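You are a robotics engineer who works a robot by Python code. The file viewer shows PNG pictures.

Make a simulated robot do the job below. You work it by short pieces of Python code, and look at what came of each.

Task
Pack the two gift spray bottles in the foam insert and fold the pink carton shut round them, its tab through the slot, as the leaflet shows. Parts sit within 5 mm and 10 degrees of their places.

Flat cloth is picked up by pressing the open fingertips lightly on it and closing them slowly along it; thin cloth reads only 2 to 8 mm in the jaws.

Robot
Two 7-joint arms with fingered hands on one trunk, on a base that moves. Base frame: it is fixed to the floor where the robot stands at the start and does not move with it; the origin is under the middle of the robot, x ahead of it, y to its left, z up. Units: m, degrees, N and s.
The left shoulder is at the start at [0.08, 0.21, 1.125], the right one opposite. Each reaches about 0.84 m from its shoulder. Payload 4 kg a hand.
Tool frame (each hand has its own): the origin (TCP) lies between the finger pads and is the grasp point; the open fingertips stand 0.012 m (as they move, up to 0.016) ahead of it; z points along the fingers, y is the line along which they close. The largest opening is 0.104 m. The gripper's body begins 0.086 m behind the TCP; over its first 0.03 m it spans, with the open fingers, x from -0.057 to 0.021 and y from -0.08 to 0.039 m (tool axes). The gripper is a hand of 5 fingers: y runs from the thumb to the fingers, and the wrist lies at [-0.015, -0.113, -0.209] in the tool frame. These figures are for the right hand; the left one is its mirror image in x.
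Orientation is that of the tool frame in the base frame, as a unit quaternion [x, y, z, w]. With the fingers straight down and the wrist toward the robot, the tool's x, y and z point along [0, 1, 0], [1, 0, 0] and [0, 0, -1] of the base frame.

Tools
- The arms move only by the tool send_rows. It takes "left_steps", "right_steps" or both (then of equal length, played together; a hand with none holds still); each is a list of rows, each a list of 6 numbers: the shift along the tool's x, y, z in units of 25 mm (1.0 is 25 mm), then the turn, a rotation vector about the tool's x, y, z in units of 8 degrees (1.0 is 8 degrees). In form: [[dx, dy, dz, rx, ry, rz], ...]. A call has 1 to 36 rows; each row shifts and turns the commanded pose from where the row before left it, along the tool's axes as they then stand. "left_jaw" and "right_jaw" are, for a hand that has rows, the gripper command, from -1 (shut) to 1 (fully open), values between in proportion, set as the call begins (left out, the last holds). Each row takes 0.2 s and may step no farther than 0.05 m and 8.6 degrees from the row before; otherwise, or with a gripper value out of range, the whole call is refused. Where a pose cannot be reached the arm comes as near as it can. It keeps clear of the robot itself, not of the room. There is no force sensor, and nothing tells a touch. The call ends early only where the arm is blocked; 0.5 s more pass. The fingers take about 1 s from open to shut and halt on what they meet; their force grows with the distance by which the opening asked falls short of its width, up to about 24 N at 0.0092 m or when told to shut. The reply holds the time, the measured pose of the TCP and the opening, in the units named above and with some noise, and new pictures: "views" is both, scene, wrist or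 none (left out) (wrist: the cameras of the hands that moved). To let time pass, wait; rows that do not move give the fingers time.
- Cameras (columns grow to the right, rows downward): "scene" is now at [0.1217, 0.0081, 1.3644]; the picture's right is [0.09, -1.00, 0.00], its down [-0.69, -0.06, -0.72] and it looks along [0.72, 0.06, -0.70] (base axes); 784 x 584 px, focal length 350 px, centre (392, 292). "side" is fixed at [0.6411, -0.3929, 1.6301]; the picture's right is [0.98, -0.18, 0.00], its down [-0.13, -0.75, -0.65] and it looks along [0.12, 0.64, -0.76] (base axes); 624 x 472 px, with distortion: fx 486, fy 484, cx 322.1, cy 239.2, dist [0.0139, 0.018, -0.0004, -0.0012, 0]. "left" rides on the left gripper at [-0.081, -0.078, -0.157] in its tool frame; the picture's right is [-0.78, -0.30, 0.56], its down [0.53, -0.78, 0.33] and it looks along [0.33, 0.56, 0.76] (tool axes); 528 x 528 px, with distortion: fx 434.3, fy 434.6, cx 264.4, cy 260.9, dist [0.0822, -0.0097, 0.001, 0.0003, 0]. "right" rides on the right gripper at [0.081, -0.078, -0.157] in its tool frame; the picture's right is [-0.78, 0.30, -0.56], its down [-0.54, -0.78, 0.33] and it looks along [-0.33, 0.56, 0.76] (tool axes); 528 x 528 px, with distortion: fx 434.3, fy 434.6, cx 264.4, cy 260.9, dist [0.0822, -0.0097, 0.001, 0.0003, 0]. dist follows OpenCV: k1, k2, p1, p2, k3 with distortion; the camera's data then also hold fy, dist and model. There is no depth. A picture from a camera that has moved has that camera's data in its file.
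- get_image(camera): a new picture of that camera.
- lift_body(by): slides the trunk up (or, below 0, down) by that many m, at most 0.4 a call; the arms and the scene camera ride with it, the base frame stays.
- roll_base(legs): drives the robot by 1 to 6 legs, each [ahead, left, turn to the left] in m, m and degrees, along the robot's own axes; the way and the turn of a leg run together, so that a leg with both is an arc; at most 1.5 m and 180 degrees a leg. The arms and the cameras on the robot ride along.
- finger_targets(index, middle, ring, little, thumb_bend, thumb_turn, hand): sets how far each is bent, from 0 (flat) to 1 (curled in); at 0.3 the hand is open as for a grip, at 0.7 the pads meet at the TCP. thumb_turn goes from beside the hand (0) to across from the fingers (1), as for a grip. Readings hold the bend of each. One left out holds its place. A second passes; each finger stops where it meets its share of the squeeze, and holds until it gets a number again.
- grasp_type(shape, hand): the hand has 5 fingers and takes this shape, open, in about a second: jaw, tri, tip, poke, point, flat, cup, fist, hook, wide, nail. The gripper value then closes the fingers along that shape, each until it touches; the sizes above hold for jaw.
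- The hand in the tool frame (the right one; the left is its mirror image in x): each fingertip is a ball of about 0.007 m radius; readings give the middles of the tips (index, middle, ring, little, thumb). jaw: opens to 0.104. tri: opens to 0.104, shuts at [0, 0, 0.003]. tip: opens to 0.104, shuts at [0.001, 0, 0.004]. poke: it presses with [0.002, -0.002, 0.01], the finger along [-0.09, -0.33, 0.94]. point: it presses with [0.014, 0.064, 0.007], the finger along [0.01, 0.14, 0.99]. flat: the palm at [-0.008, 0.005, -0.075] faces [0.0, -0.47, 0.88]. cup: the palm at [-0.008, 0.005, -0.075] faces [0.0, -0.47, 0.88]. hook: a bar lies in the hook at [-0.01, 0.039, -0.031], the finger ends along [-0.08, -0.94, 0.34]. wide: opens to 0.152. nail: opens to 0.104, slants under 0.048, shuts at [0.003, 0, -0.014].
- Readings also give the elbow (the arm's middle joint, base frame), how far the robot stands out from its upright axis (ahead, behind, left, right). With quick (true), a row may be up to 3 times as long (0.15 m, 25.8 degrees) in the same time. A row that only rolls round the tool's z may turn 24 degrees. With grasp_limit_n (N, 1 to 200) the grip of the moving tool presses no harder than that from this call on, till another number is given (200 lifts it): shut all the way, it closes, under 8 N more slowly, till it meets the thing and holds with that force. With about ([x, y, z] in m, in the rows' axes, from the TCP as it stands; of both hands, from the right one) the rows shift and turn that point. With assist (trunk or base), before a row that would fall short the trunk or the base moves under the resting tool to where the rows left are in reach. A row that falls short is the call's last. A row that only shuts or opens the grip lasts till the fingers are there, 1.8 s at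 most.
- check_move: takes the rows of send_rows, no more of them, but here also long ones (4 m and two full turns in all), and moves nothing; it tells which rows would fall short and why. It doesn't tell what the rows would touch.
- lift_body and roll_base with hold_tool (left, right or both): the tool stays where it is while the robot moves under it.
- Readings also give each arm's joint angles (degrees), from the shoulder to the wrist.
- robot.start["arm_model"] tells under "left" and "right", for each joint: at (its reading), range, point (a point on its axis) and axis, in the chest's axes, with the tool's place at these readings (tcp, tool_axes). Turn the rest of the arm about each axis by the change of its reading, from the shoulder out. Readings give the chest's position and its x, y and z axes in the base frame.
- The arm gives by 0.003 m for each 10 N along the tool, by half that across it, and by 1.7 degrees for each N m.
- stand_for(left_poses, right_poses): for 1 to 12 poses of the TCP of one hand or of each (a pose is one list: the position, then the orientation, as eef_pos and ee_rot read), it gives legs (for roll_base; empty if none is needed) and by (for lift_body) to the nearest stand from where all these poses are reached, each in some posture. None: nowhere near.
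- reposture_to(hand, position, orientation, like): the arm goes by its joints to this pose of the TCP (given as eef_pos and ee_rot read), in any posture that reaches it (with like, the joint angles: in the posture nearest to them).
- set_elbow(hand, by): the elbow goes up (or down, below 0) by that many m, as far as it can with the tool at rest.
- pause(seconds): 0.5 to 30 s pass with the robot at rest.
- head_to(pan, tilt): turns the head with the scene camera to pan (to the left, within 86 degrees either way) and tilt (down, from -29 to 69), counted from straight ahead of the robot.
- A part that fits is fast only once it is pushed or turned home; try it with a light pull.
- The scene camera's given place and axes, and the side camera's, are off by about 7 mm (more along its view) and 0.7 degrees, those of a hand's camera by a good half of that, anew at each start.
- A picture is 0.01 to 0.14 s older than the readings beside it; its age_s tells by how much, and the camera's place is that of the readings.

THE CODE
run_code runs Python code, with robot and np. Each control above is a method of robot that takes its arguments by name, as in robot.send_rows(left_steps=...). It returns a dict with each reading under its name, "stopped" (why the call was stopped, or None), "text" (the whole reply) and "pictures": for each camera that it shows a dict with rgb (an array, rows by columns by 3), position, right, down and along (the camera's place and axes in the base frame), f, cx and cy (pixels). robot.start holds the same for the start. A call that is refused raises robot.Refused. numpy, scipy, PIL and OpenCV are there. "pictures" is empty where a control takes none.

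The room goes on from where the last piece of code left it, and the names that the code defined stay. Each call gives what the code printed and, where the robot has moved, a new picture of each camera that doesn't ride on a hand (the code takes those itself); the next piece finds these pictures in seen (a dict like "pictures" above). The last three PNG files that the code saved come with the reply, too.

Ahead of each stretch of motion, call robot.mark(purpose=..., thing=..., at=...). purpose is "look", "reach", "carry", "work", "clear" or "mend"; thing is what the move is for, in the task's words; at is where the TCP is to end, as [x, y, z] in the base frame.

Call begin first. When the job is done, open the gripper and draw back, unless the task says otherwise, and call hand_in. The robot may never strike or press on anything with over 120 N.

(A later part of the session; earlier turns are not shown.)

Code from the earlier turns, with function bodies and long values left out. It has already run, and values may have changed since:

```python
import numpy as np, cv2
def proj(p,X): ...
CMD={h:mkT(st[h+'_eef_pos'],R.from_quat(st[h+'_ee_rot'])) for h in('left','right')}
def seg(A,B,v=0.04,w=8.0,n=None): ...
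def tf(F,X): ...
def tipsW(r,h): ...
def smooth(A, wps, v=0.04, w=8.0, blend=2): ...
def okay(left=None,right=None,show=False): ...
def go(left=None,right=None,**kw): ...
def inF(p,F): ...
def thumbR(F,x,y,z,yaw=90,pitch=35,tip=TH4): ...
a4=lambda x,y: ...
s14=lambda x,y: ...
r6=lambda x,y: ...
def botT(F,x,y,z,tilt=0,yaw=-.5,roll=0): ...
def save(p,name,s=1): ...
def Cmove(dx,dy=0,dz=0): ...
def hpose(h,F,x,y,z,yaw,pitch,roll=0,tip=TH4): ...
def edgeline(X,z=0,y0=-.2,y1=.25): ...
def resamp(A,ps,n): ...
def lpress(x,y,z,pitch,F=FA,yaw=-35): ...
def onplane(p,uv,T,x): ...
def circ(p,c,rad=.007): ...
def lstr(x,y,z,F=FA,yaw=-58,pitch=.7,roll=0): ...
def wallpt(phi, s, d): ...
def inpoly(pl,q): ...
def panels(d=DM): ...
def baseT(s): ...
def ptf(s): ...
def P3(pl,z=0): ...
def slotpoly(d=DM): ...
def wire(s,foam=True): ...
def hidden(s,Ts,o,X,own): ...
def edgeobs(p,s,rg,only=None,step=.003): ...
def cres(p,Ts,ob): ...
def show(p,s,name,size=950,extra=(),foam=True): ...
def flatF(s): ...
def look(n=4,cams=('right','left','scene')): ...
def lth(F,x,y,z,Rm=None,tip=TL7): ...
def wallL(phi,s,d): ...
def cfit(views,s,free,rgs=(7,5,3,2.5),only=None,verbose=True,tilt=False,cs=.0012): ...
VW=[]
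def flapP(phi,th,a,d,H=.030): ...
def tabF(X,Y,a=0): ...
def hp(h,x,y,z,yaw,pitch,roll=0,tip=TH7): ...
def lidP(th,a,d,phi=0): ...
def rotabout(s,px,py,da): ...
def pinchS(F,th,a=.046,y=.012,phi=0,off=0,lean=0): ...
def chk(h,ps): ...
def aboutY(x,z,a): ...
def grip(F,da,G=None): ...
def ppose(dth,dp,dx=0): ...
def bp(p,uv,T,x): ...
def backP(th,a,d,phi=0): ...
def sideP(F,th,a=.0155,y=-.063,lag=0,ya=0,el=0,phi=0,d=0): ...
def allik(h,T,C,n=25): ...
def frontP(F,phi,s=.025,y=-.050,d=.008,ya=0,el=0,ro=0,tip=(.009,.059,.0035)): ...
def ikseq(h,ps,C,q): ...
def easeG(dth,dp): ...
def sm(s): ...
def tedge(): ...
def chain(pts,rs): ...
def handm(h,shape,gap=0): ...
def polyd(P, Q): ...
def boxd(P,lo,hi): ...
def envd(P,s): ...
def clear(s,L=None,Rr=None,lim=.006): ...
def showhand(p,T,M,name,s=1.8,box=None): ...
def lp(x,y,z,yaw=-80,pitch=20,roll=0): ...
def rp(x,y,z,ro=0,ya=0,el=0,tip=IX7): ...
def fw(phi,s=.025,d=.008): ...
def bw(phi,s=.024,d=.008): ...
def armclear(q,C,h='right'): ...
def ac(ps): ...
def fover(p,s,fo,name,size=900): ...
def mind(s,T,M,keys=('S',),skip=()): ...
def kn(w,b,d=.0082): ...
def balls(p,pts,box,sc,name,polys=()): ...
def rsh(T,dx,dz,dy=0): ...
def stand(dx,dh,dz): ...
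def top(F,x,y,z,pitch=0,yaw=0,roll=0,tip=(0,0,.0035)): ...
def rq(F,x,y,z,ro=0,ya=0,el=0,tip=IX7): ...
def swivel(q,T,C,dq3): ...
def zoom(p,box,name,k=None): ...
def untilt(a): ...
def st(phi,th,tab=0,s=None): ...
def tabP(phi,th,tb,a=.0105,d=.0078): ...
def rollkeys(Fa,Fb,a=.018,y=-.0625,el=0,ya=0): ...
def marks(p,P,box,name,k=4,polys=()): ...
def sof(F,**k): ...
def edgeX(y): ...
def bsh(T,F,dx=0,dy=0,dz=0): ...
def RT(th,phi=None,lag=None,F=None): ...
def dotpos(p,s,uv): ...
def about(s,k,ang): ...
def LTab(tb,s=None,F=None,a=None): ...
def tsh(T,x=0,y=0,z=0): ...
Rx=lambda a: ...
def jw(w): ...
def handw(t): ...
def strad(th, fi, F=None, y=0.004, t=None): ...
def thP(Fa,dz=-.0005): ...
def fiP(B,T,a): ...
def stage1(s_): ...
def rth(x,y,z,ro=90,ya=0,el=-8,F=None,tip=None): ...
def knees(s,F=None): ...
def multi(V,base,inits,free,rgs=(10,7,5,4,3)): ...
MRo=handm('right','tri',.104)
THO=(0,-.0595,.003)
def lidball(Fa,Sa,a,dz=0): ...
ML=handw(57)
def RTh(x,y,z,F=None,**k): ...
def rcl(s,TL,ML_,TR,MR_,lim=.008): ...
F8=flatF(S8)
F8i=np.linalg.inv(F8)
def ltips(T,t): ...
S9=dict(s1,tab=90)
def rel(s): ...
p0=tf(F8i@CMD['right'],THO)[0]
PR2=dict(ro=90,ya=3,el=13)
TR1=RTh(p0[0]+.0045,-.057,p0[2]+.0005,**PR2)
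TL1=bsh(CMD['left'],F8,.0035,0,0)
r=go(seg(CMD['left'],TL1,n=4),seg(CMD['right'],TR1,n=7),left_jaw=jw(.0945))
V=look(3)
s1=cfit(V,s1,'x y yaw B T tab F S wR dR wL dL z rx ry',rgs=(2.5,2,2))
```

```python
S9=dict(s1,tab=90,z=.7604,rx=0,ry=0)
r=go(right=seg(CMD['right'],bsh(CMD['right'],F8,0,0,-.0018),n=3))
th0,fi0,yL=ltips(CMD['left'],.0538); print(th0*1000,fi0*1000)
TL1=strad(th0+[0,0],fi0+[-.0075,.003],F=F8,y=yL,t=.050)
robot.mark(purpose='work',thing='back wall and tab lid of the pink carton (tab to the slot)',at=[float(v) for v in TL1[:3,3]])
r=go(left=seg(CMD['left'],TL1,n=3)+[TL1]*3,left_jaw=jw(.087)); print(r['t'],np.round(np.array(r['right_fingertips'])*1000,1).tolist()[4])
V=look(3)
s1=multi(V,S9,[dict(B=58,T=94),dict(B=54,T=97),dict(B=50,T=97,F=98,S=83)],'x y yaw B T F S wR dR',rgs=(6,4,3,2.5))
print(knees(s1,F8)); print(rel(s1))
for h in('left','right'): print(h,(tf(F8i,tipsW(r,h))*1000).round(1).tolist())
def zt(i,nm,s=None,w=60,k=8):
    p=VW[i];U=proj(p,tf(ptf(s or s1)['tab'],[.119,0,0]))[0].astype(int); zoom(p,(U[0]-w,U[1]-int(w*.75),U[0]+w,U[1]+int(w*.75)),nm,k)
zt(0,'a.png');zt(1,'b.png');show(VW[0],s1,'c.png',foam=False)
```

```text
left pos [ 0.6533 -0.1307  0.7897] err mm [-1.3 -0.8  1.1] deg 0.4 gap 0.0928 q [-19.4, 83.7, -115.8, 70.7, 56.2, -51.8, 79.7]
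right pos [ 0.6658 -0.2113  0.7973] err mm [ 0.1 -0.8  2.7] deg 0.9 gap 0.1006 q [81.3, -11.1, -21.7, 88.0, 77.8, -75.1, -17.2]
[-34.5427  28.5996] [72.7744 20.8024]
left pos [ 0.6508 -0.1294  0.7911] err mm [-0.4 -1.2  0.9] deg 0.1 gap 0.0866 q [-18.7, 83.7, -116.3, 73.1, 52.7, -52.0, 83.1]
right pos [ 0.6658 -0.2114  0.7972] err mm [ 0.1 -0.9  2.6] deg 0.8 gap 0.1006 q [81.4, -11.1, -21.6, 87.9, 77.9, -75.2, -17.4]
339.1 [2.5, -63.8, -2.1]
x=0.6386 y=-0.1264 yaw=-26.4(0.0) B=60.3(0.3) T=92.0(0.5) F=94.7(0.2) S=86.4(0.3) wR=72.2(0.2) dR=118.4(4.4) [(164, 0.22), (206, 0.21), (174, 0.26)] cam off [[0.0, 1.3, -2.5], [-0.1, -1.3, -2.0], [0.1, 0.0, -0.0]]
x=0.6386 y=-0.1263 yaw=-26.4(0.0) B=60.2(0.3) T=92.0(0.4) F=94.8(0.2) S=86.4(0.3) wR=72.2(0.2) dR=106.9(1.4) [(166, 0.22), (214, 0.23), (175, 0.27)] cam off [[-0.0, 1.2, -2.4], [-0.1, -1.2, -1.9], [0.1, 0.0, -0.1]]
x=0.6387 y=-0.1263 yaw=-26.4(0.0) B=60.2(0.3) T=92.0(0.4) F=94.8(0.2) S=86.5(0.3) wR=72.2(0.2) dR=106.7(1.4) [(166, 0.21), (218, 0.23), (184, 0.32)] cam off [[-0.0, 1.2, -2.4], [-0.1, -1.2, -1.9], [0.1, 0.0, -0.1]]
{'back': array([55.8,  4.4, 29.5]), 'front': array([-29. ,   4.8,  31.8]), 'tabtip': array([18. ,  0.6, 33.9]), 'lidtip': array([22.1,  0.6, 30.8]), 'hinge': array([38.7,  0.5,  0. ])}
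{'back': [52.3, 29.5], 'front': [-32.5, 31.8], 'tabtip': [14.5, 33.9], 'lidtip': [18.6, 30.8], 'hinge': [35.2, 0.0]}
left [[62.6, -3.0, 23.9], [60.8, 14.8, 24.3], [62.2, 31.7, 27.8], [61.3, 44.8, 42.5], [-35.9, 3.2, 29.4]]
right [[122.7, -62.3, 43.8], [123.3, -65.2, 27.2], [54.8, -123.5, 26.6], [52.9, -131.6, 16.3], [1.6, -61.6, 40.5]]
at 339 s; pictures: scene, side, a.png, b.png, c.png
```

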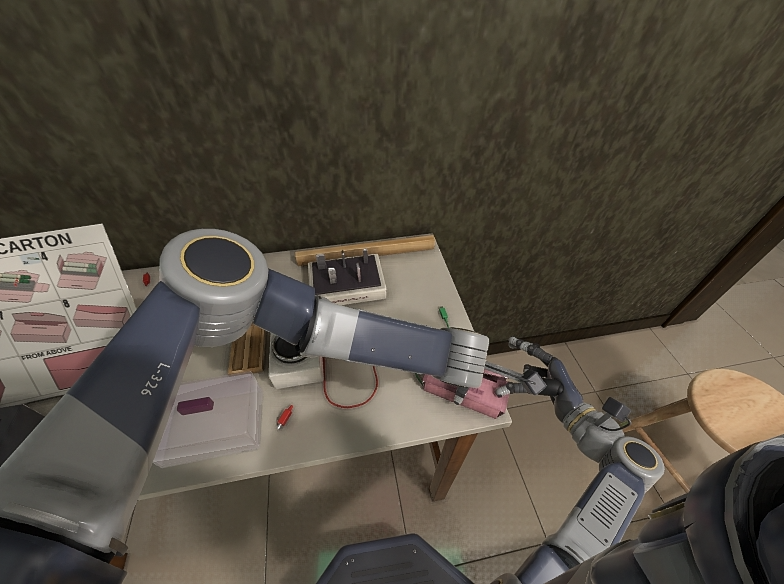

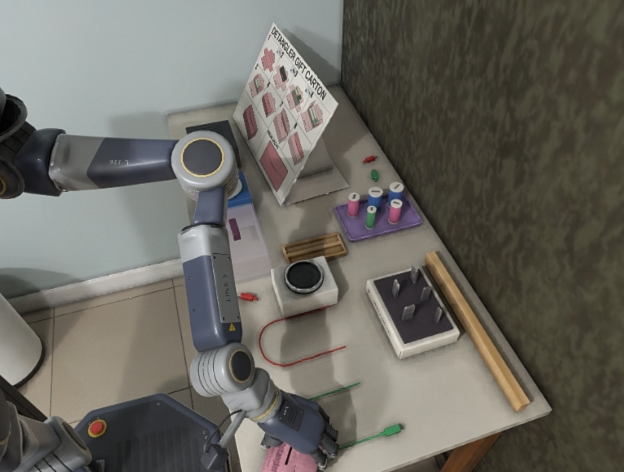

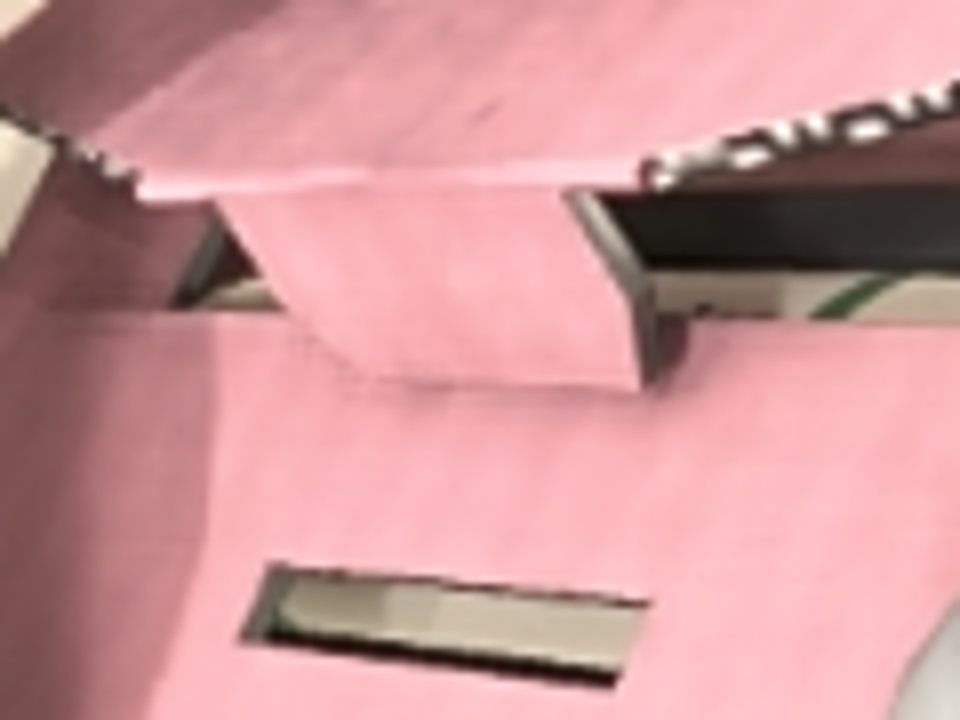

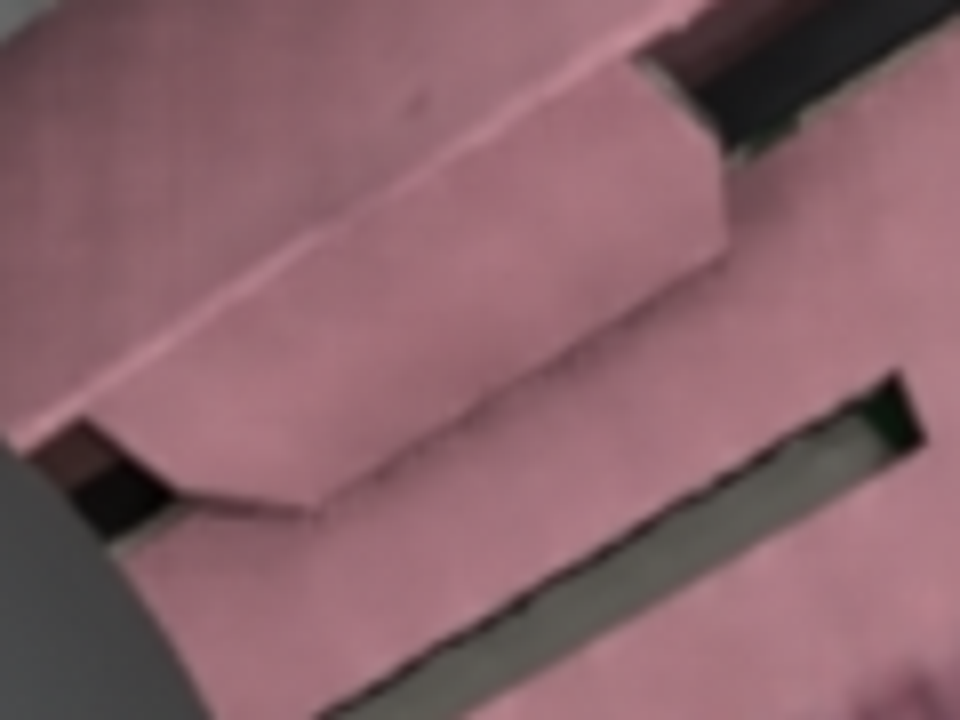

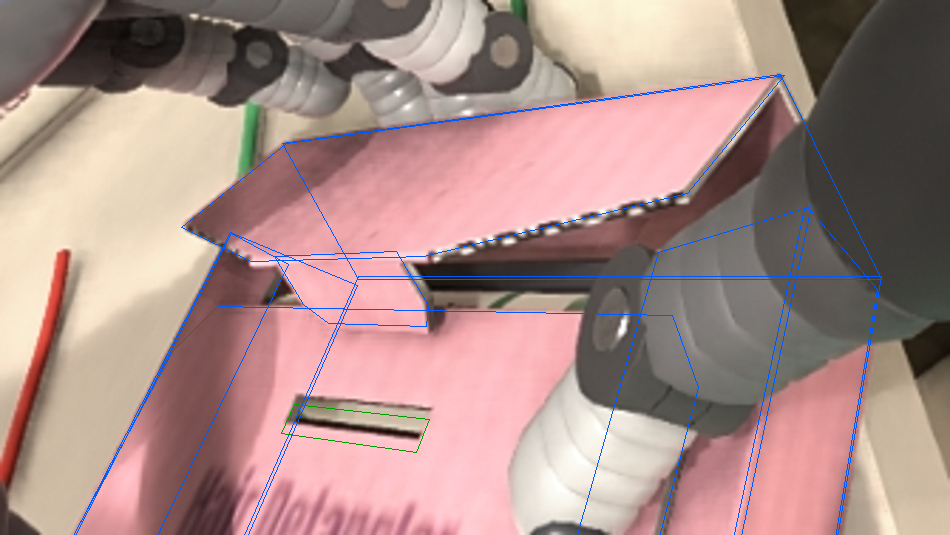

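```python
S9=dict(s1)
th0,fi0,yL=ltips(CMD['left'],.050)
TL1=strad(th0+[-.0003,0],fi0+[-.0118,.0042],F=F8,y=yL,t=.0443)
TR1=bsh(CMD['right'],F8,-.0015,0,.002)
r=go(seg(CMD['left'],TL1,n=6)+[TL1]*2,seg(CMD['right'],TR1,n=4),left_jaw=jw(.0755)); print(r['t'],np.round(np.array(r['right_fingertips'])*1000,1).tolist()[4])
V=look(2)
s1=multi(V,S9,[dict(B=80,T=94),dict(B=80,T=82),dict(B=74,T=86,F=97,S=83)],'x y yaw B T F S wR',rgs=(8,6,4,3,2.5))
print(knees(s1,F8)); print(rel(s1))
for h in('left','right'): print(h,(tf(F8i,tipsW(r,h))*1000).round(1).tolist())
zt(0,'a.png');zt(1,'b.png');show(VW[0],s1,'c.png',foam=False)
```

```text
left pos [ 0.6469 -0.1253  0.7919] err mm [ 1.3  0.2 -0.5] deg 0.3 gap 0.0741 q [-17.7, 83.6, -116.9, 76.3, 47.6, -52.9, 87.7]
right pos [ 0.6654 -0.2112  0.7973] err mm [ 1.  -1.4  0.7] deg 0.7 gap 0.1001 q [81.3, -11.4, -21.5, 88.5, 77.7, -75.4, -17.3]
341.2 [0.6, -63.0, -1.1]
x=0.6388 y=-0.1263 yaw=-26.2(0.1) B=80.0(0.3) T=88.7(0.5) F=94.3(0.3) S=86.4(0.6) wR=72.3(0.2) [(134, 0.29), (174, 0.21), (146, 0.25)] cam off [[0.3, 1.0, -2.6], [-0.1, -0.5, -3.3], [-0.2, -0.5, 0.3]]
x=0.6388 y=-0.1263 yaw=-26.2(0.1) B=80.0(0.3) T=88.7(0.5) F=94.3(0.3) S=86.4(0.6) wR=72.3(0.2) [(134, 0.28), (174, 0.21), (145, 0.25)] cam off [[0.3, 1.0, -2.6], [-0.1, -0.5, -3.3], [-0.2, -0.5, 0.3]]
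x=0.6388 y=-0.1263 yaw=-26.2(0.1) B=80.0(0.3) T=88.7(0.5) F=94.4(0.3) S=86.4(0.5) wR=72.3(0.2) [(135, 0.28), (175, 0.21), (146, 0.25)] cam off [[0.2, 1.0, -2.5], [-0.0, -0.5, -3.3], [-0.2, -0.5, 0.3]]
{'back': array([44.8,  4.6, 33.5]), 'front': array([-29.2,   4.7,  31.8]), 'tabtip': array([ 7.2,  0.6, 27.1]), 'lidtip': array([22. ,  0.6, 31.2]), 'hinge': array([38.8,  0.6,  0. ])}
{'back': [41.2, 33.5], 'front': [-32.7, 31.8], 'tabtip': [3.7, 27.1], 'lidtip': [18.4, 31.2], 'hinge': [35.2, 0.0]}
left [[53.3, -1.4, 27.7], [50.3, 16.4, 27.3], [51.7, 32.2, 29.7], [49.4, 47.4, 43.0], [-36.4, 5.5, 28.9]]
right [[122.2, -62.0, 43.9], [122.9, -65.0, 27.3], [54.6, -123.6, 26.9], [52.8, -131.7, 16.6], [1.9, -61.3, 38.5]]
at 342 s; pictures: scene, side, a.png, b.png, c.png
```

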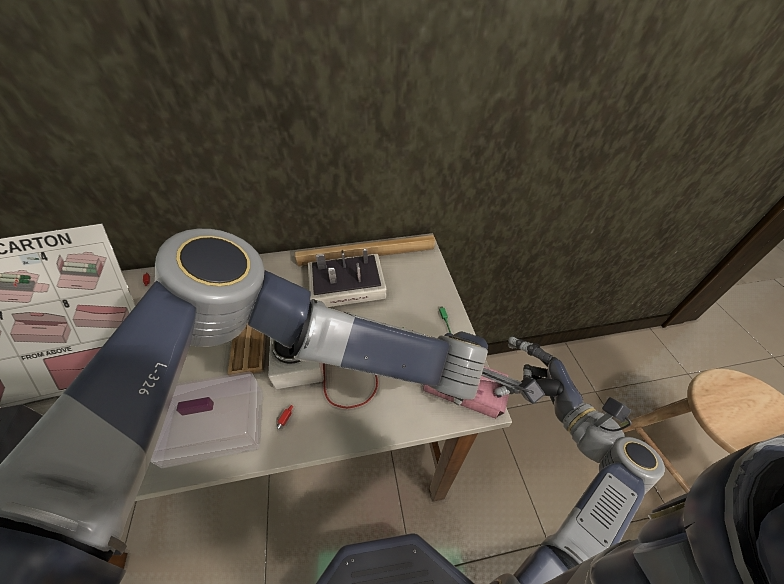

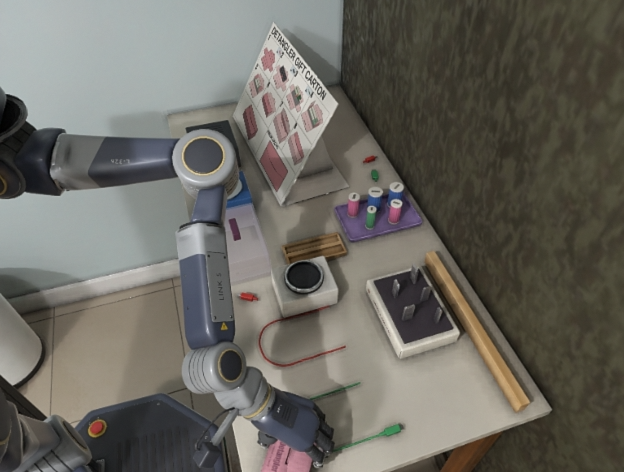

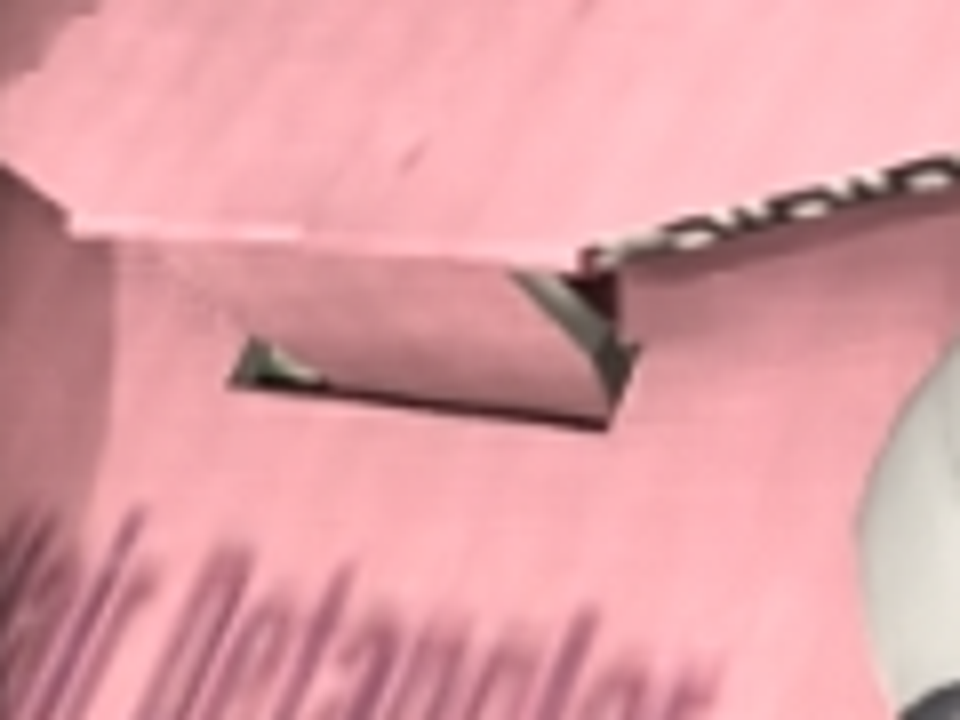

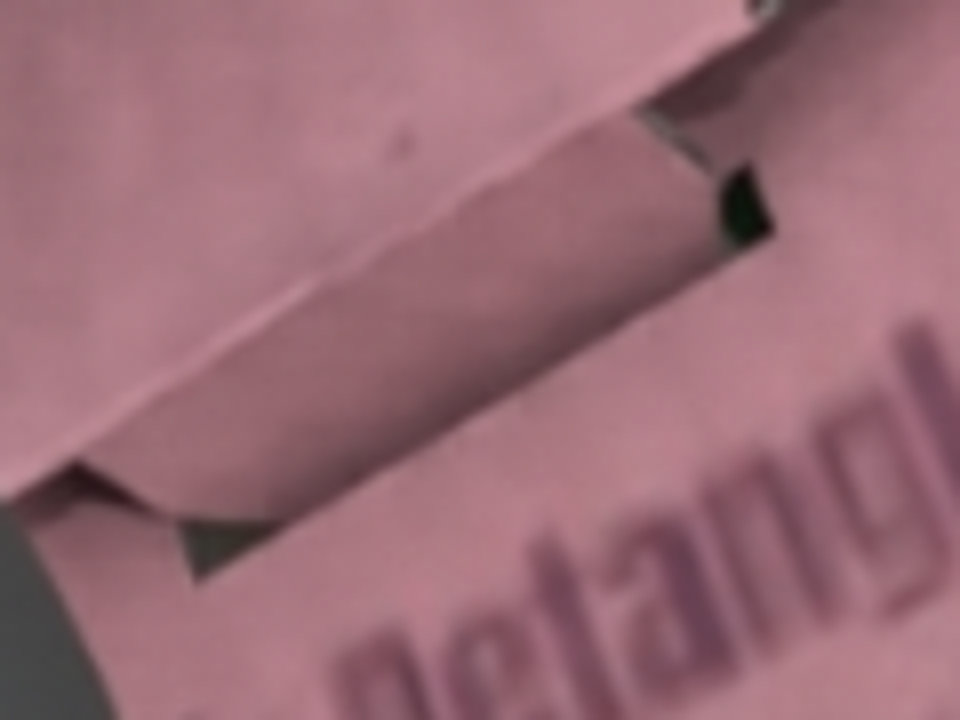

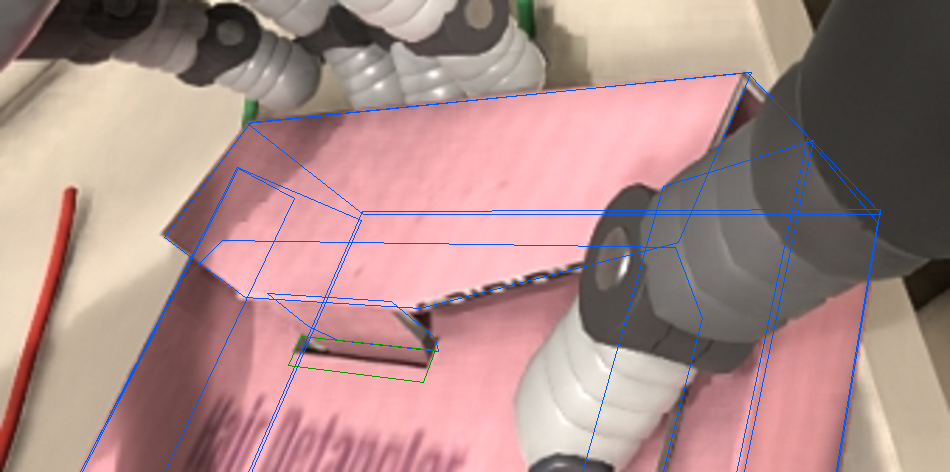

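```python
S9=dict(s1)
th0,fi0,yL=ltips(CMD['left'],.0443)
TL1=strad(th0+[-.003,0],fi0+[-.0067,.0005],F=F8,y=yL,t=.0425)
TR1=bsh(CMD['right'],F8,-.0045,0,.0005)
r=go(seg(CMD['left'],TL1,n=6)+[TL1]*1,seg(CMD['right'],TR1,n=6),left_jaw=jw(.0718)); print(r['t'],np.round(np.array(r['right_fingertips'])*1000,1).tolist()[4])
V=look(2)
s1=multi(V,S9,[dict(B=90,T=89,F=90,S=90),dict(B=86,T=90),dict(B=88,T=86,F=92,S=88)],'x y yaw B T F S wR',rgs=(8,6,4,3,2.5))
print(knees(s1,F8)); print(rel(s1))
for h in('left','right'): print(h,(tf(F8i,tipsW(r,h))*1000).round(1).tolist())
zt(0,'a.png',dict(s1,tab=0,T=s1['T']-10),w=70,k=7);show(VW[1],s1,'b.png',foam=False);show(VW[0],s1,'c.png',foam=False)
```

```text
left pos [ 0.6424 -0.1239  0.7922] err mm [ 1.2 -0.5 -0.6] deg 0.1 gap 0.0688 q [-17.8, 84.1, -117.8, 77.7, 46.8, -53.2, 89.5]
right pos [ 0.6612 -0.2081  0.7991] err mm [ 0.9 -0.3  2. ] deg 0.7 gap 0.0986 q [81.4, -12.2, -20.7, 89.0, 77.5, -76.1, -17.7]
343.6 [0.9, -61.2, -0.2]
x=0.6362 y=-0.1249 yaw=-25.2(0.1) B=84.9(0.3) T=90.5(0.6) F=94.6(0.4) S=86.5(0.6) wR=72.2(0.2) [(134, 0.36), (175, 0.23), (123, 0.33)] cam off [[-0.0, 0.8, -1.9], [0.7, -0.4, -1.9], [-0.6, -0.4, -0.6]]
x=0.6362 y=-0.1249 yaw=-25.2(0.1) B=84.9(0.3) T=90.5(0.6) F=94.6(0.4) S=86.5(0.6) wR=72.2(0.2) [(134, 0.36), (175, 0.24), (123, 0.33)] cam off [[-0.0, 0.8, -1.9], [0.7, -0.4, -1.9], [-0.6, -0.4, -0.6]]
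x=0.6363 y=-0.1248 yaw=-25.2(0.1) B=85.6(0.3) T=89.4(0.6) F=97.1(0.6) S=83.8(0.8) wR=72.1(0.2) [(132, 0.35), (171, 0.2), (125, 0.27)] cam off [[-0.5, 0.8, -1.8], [0.9, -0.4, -2.8], [-0.3, -0.5, -0.5]]
{'back': array([38.5,  5.5, 33.9]), 'front': array([-30.6,   4.4,  31.7]), 'tabtip': array([ 1.9,  0.9, 23.4]), 'lidtip': array([20.6,  1.2, 31. ]), 'hinge': array([35.9,  1.5,  0. ])}
{'back': [37.9, 33.9], 'front': [-31.2, 31.7], 'tabtip': [1.2, 23.4], 'lidtip': [20.0, 31.0], 'hinge': [35.2, 0.0]}
left [[45.9, -1.5, 27.7], [43.1, 15.7, 28.0], [46.0, 31.5, 31.5], [42.0, 47.1, 43.8], [-38.4, 3.6, 28.6]]
right [[117.1, -61.1, 45.7], [117.7, -64.1, 29.1], [49.5, -122.7, 28.7], [47.6, -130.8, 18.4], [-1.4, -59.5, 40.3]]
at 344 s; pictures: scene, side, a.png, b.png, c.png
```

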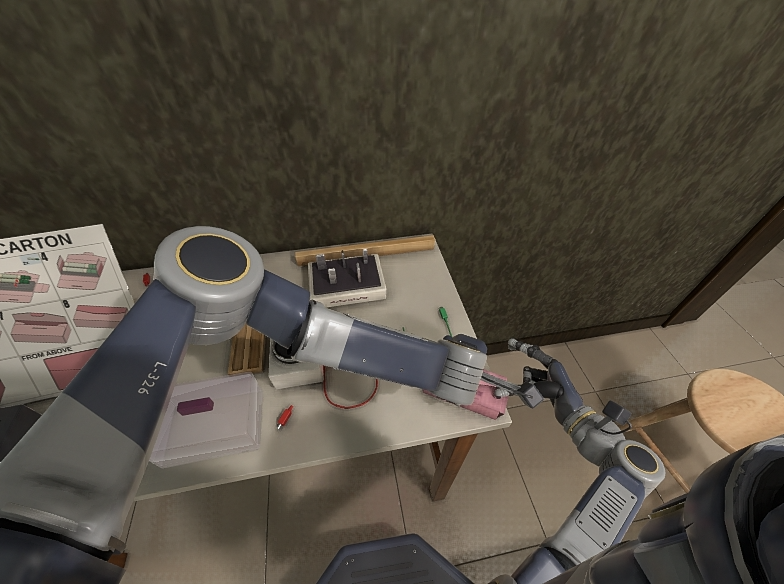

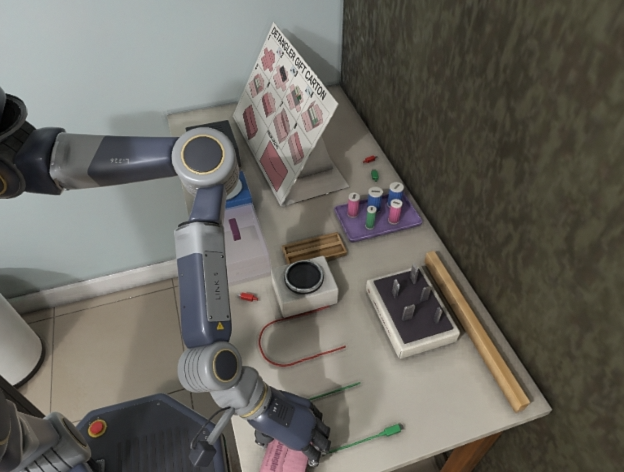

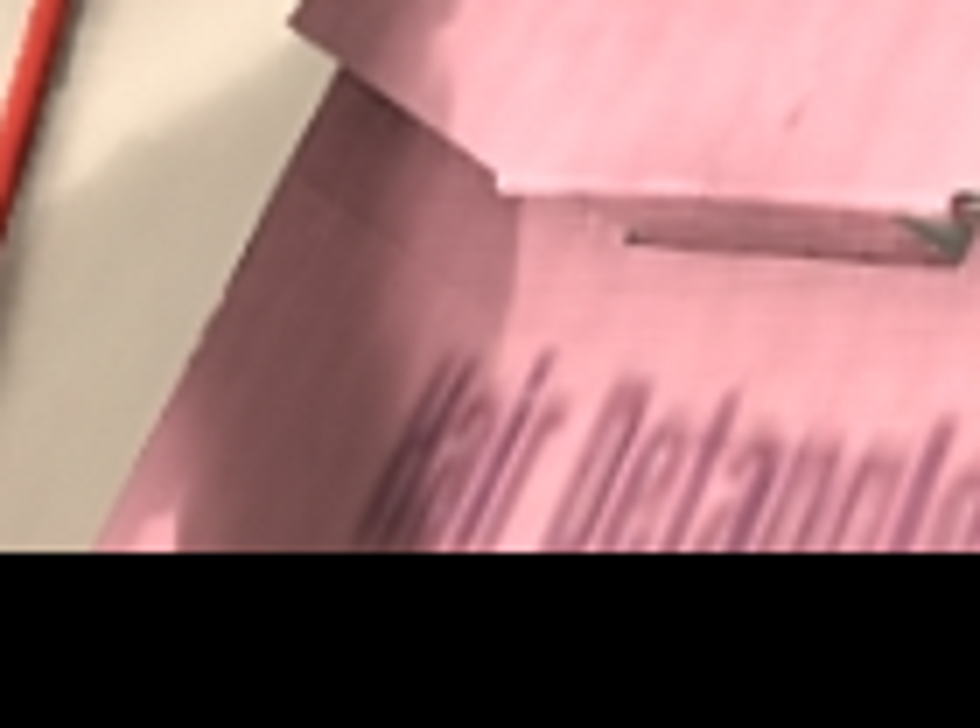

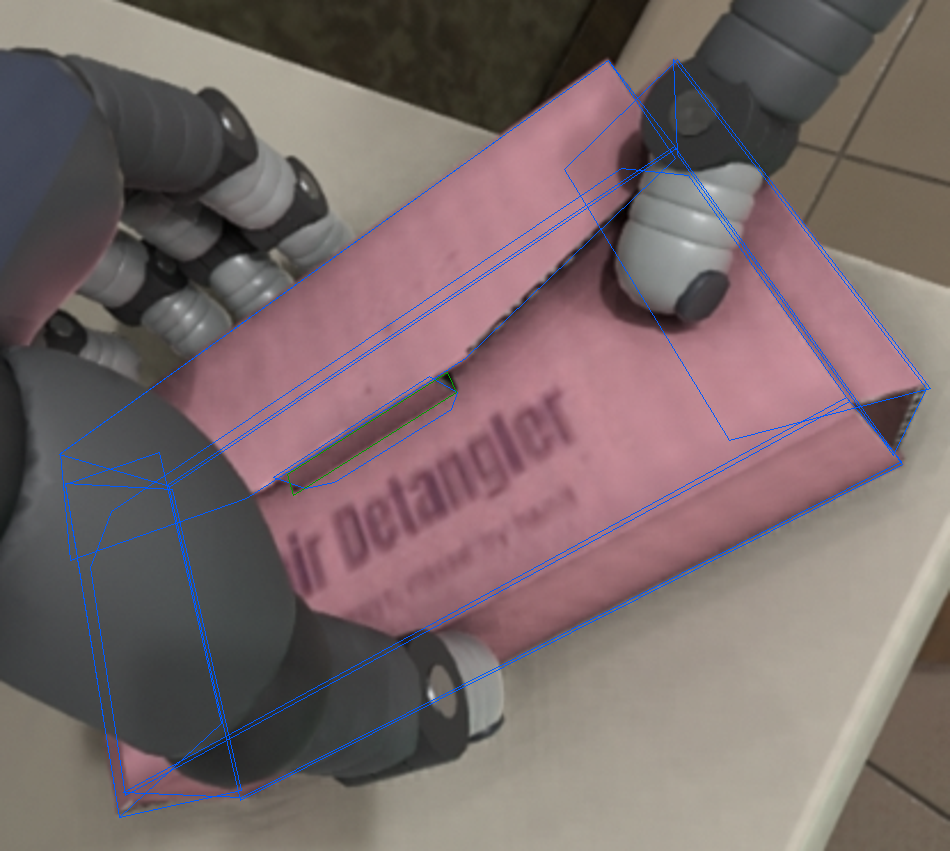

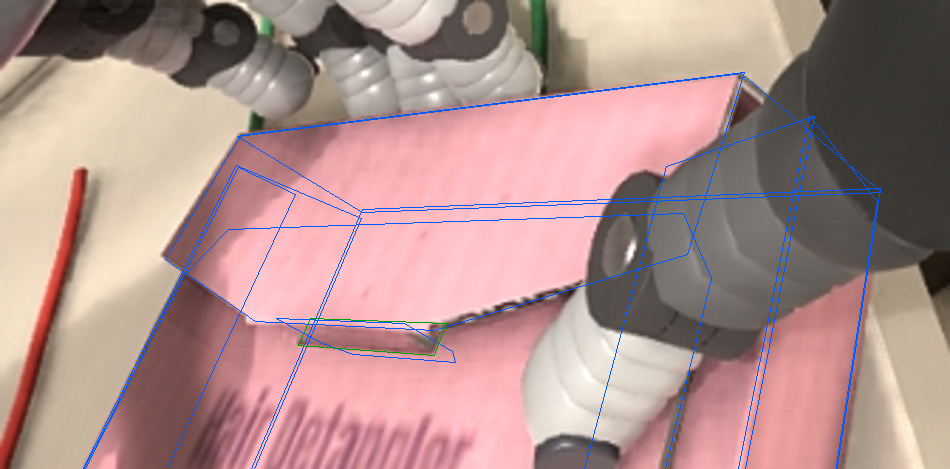

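```python
S9=dict(s1,F=94.6,S=86.5,B=85,T=90.5); F9=flatF(S9); F9i=np.linalg.inv(F9)
p0=tf(F9i@CMD['right'],THO)[0]; print(p0*1000)
R9=lambda x,y,z:RTh(x,y,z,F=F9,**PR2)
rr=[R9(-.001,-.057,.043),R9(.002,-.054,.0505),R9(.011,-.048,.0515),R9(.0155,-.045,.048),R9(.016,-.045,.0445),R9(.016,-.045,.042),R9(.016,-.045,.040),R9(.016,-.045,.0383)]
print([rcl(S9,CMD['left'],handw(42.5),T,MRo,lim=.004) for T in rr])
robot.mark(purpose='work',thing='tab lid of the pink carton (press the tab home)',at=[float(v) for v in rr[-1][:3,3]])
r=go(right=rr); print(r['t'],np.round(np.array(r['right_fingertips'])*1000,1).tolist()[4])
V=look(3)
s1=multi(V,S9,[dict(B=86,T=95),dict(B=88,T=92,F=92,S=88)],'x y yaw B T F S wR',rgs=(6,4,3,2.5))
print(rel(s1))
for h in('left','right'): print(h,(tf(F9i,tipsW(r,h))*1000).round(1).tolist())
show(VW[1],s1,'b.png',foam=False);show(VW[0],s1,'c.png',foam=False)
p=VW[1];U=proj(p,tf(baseT(s1),[0,0,.034]))[0].astype(int); zoom(p,(U[0]-60,U[1]-50,U[0]+70,U[1]+40),'a.png',7)
```

```text
[ -2.0448 -57.8926  36.0369]
[['Rthumb-S:3.9'], [], [], [], ['Rthumb-T:1.0'], ['Rthumb-T:-1.5', 'Rthumb-S:3.2'], ['Rthumb-T:-3.5', 'Rthumb-S:1.2'], ['Rthumb-T:-5.2', 'Rthumb-S:-0.5', 'Rthumb-dR:3.4']]
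left pos [ 0.6422 -0.1239  0.7923] err mm [ 1.  -0.5 -0.5] deg 0.1 gap 0.0686 q [-17.8, 84.0, -117.8, 77.7, 46.8, -53.2, 89.5]
right pos [ 0.6836 -0.2034  0.8021] err mm [ 0.9 -0.4  2.7] deg 0.3 gap 0.097 q [79.0, -9.2, -24.2, 87.3, 78.5, -71.6, -16.0]
345.8 [4.0, -61.9, 1.6]
x=0.6346 y=-0.1242 yaw=-25.9(0.1) B=86.4(0.3) T=92.4(0.7) F=94.6(0.3) S=84.8(0.6) wR=72.3(0.2) [(74, 0.27), (171, 0.21), (134, 0.31)] cam off [[-0.1, 0.6, -2.6], [0.4, -0.1, -2.7], [-0.3, -0.5, 0.6]]
x=0.6344 y=-0.1243 yaw=-25.9(0.1) B=86.3(0.3) T=94.5(0.7) F=94.4(0.3) S=86.0(0.5) wR=72.3(0.2) [(78, 0.36), (171, 0.2), (136, 0.29)] cam off [[0.3, 0.8, -3.4], [0.2, -0.2, -2.6], [-0.4, -0.6, 0.6]]
{'back': [37.4, 33.9], 'front': [-32.7, 31.8], 'tabtip': [2.1, 19.8], 'lidtip': [18.4, 31.5], 'hinge': [35.2, 0.0]}
left [[45.3, -3.5, 28.0], [42.4, 14.1, 28.1], [45.6, 29.8, 31.6], [41.8, 45.4, 43.9], [-42.8, 4.4, 29.3]]
right [[133.6, -49.1, 49.1], [134.3, -52.0, 32.5], [66.2, -110.7, 31.6], [64.4, -118.8, 21.3], [14.6, -45.2, 45.6]]
at 346 s; pictures: scene, side, b.png, c.png, a.png
```

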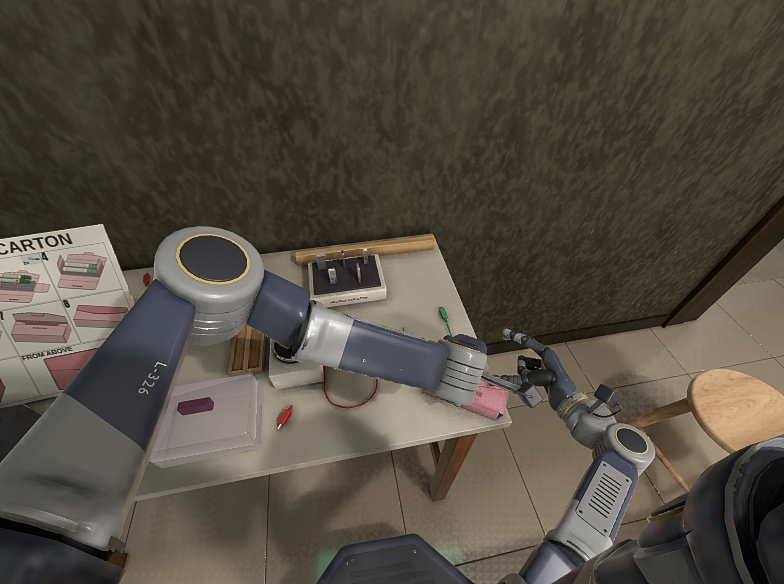

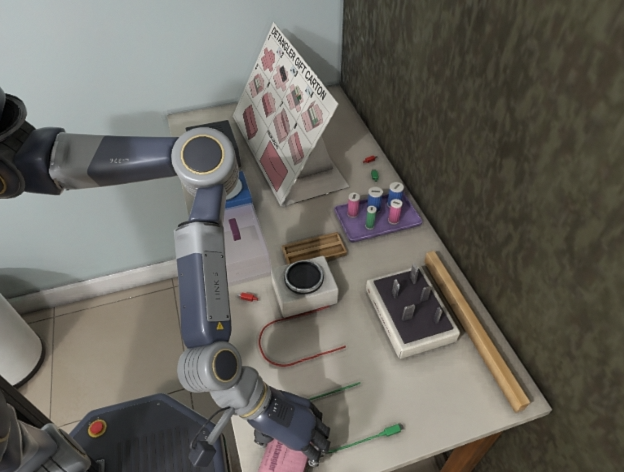

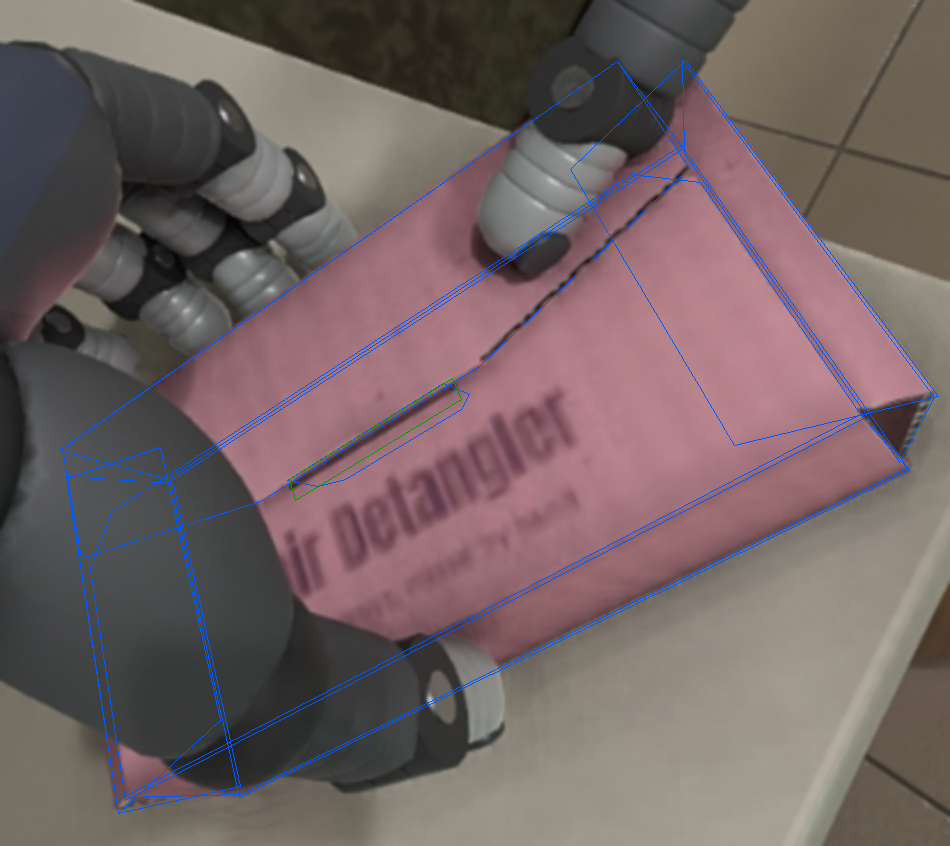

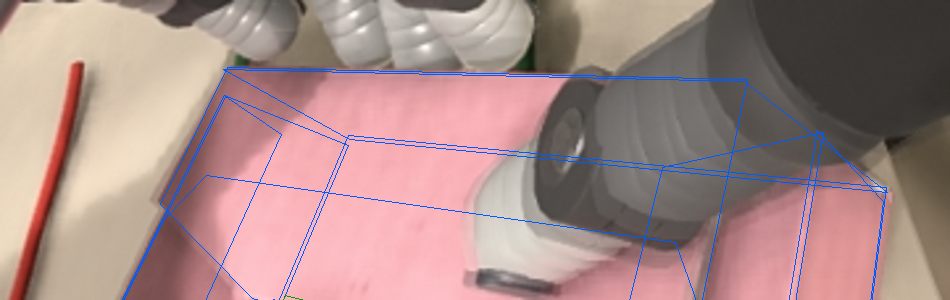

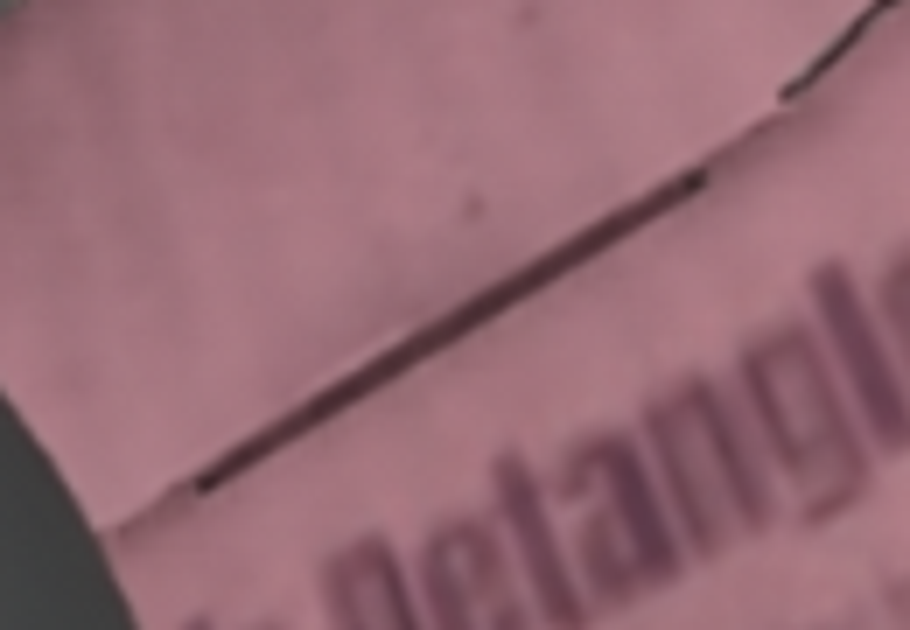

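```python
S9=dict(s1); F9=flatF(S9); F9i=np.linalg.inv(F9)
robot.mark(purpose='clear',thing='pink carton (see that the tab holds)',at=[float(v) for v in R9(.0,-.115,.05)[:3,3]])
TR0=CMD['right']; RA=R9(-.004,-.118,.046)
rr=[TR0]*3+smooth(TR0,[(bsh(TR0,F9,0,-.002,.014),.006,5),(bsh(TR0,F9,-.006,-.035,.019),.016,5),(RA,.016,5)],blend=1)
r=go([CMD['left']],rr,left_jaw=jw(.084)); print(r['t'])
V=look(4)
s1=multi(V,S9,[dict(B=85,T=94),dict(B=84,T=88,F=94,S=83),dict(B=86,T=80,F=96,S=78)],'x y yaw B T F S wR',rgs=(6,4,3,2.5))
s1=cfit(V,s1,'x y yaw B T F S wR dR z rx ry',rgs=(2.5,2,2))
print(rel(s1))
show(VW[1],s1,'b.png',foam=False);show(VW[0],s1,'c.png',foam=False)
p=VW[1];U=proj(p,tf(baseT(s1),[0,0,.034]))[0].astype(int); zoom(p,(U[0]-60,U[1]-50,U[0]+70,U[1]+40),'a.png',7)
```

```text
left pos [ 0.6423 -0.1241  0.7924] err mm [ 1.1 -0.7 -0.4] deg 0.1 gap 0.0831 q [-17.7, 84.1, -117.8, 77.7, 46.8, -53.2, 89.5]
right pos [ 0.6288 -0.2606  0.8087] err mm [-1.2 -0.6  1.6] deg 0.3 gap 0.0999 q [83.8, -6.4, -13.8, 86.6, 78.7, -86.3, -16.9]
349.7
x=0.6350 y=-0.1250 yaw=-25.5(0.1) B=82.8(0.3) T=99.6(0.6) F=94.1(0.3) S=88.8(0.6) wR=72.4(0.2) [(170, 0.46), (187, 0.23), (132, 0.4)] cam off [[0.5, 1.4, -3.6], [0.2, -0.5, -2.2], [-0.7, -0.9, -0.2]]
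x=0.6353 y=-0.1246 yaw=-25.5(0.1) B=83.1(0.3) T=96.4(0.6) F=94.0(0.3) S=85.6(0.5) wR=72.4(0.2) [(147, 0.36), (189, 0.27), (141, 0.35)] cam off [[-0.4, 0.8, -2.6], [0.6, -0.1, -2.3], [-0.2, -0.7, 0.1]]
x=0.6353 y=-0.1246 yaw=-25.5(0.1) B=83.1(0.3) T=96.5(0.6) F=94.0(0.3) S=85.6(0.5) wR=72.4(0.2) [(148, 0.36), (189, 0.28), (142, 0.36)] cam off [[-0.4, 0.8, -2.6], [0.6, -0.2, -2.3], [-0.3, -0.6, 0.1]]
x=0.6350 y=-0.1243 yaw=-25.5(0.1) B=82.1(0.3) T=101.8(0.8) F=93.7(0.4) S=89.3(0.6) wR=72.4(0.2) dR=103.6(6.5) z=0.7622 rx=0.1(0.1) ry=0.5(0.3) [(137, 0.38), (190, 0.25), (144, 0.31)] cam off [[-0.3, 0.6, -0.6], [0.2, 0.1, 0.3], [0.1, -0.8, 0.2]]
{'back': [39.9, 33.7], 'front': [-33.1, 31.8], 'tabtip': [5.4, 17.6], 'lidtip': [18.0, 29.2], 'hinge': [35.2, -0.0]}
at 350 s; pictures: scene, side, b.png, c.png, a.png
```

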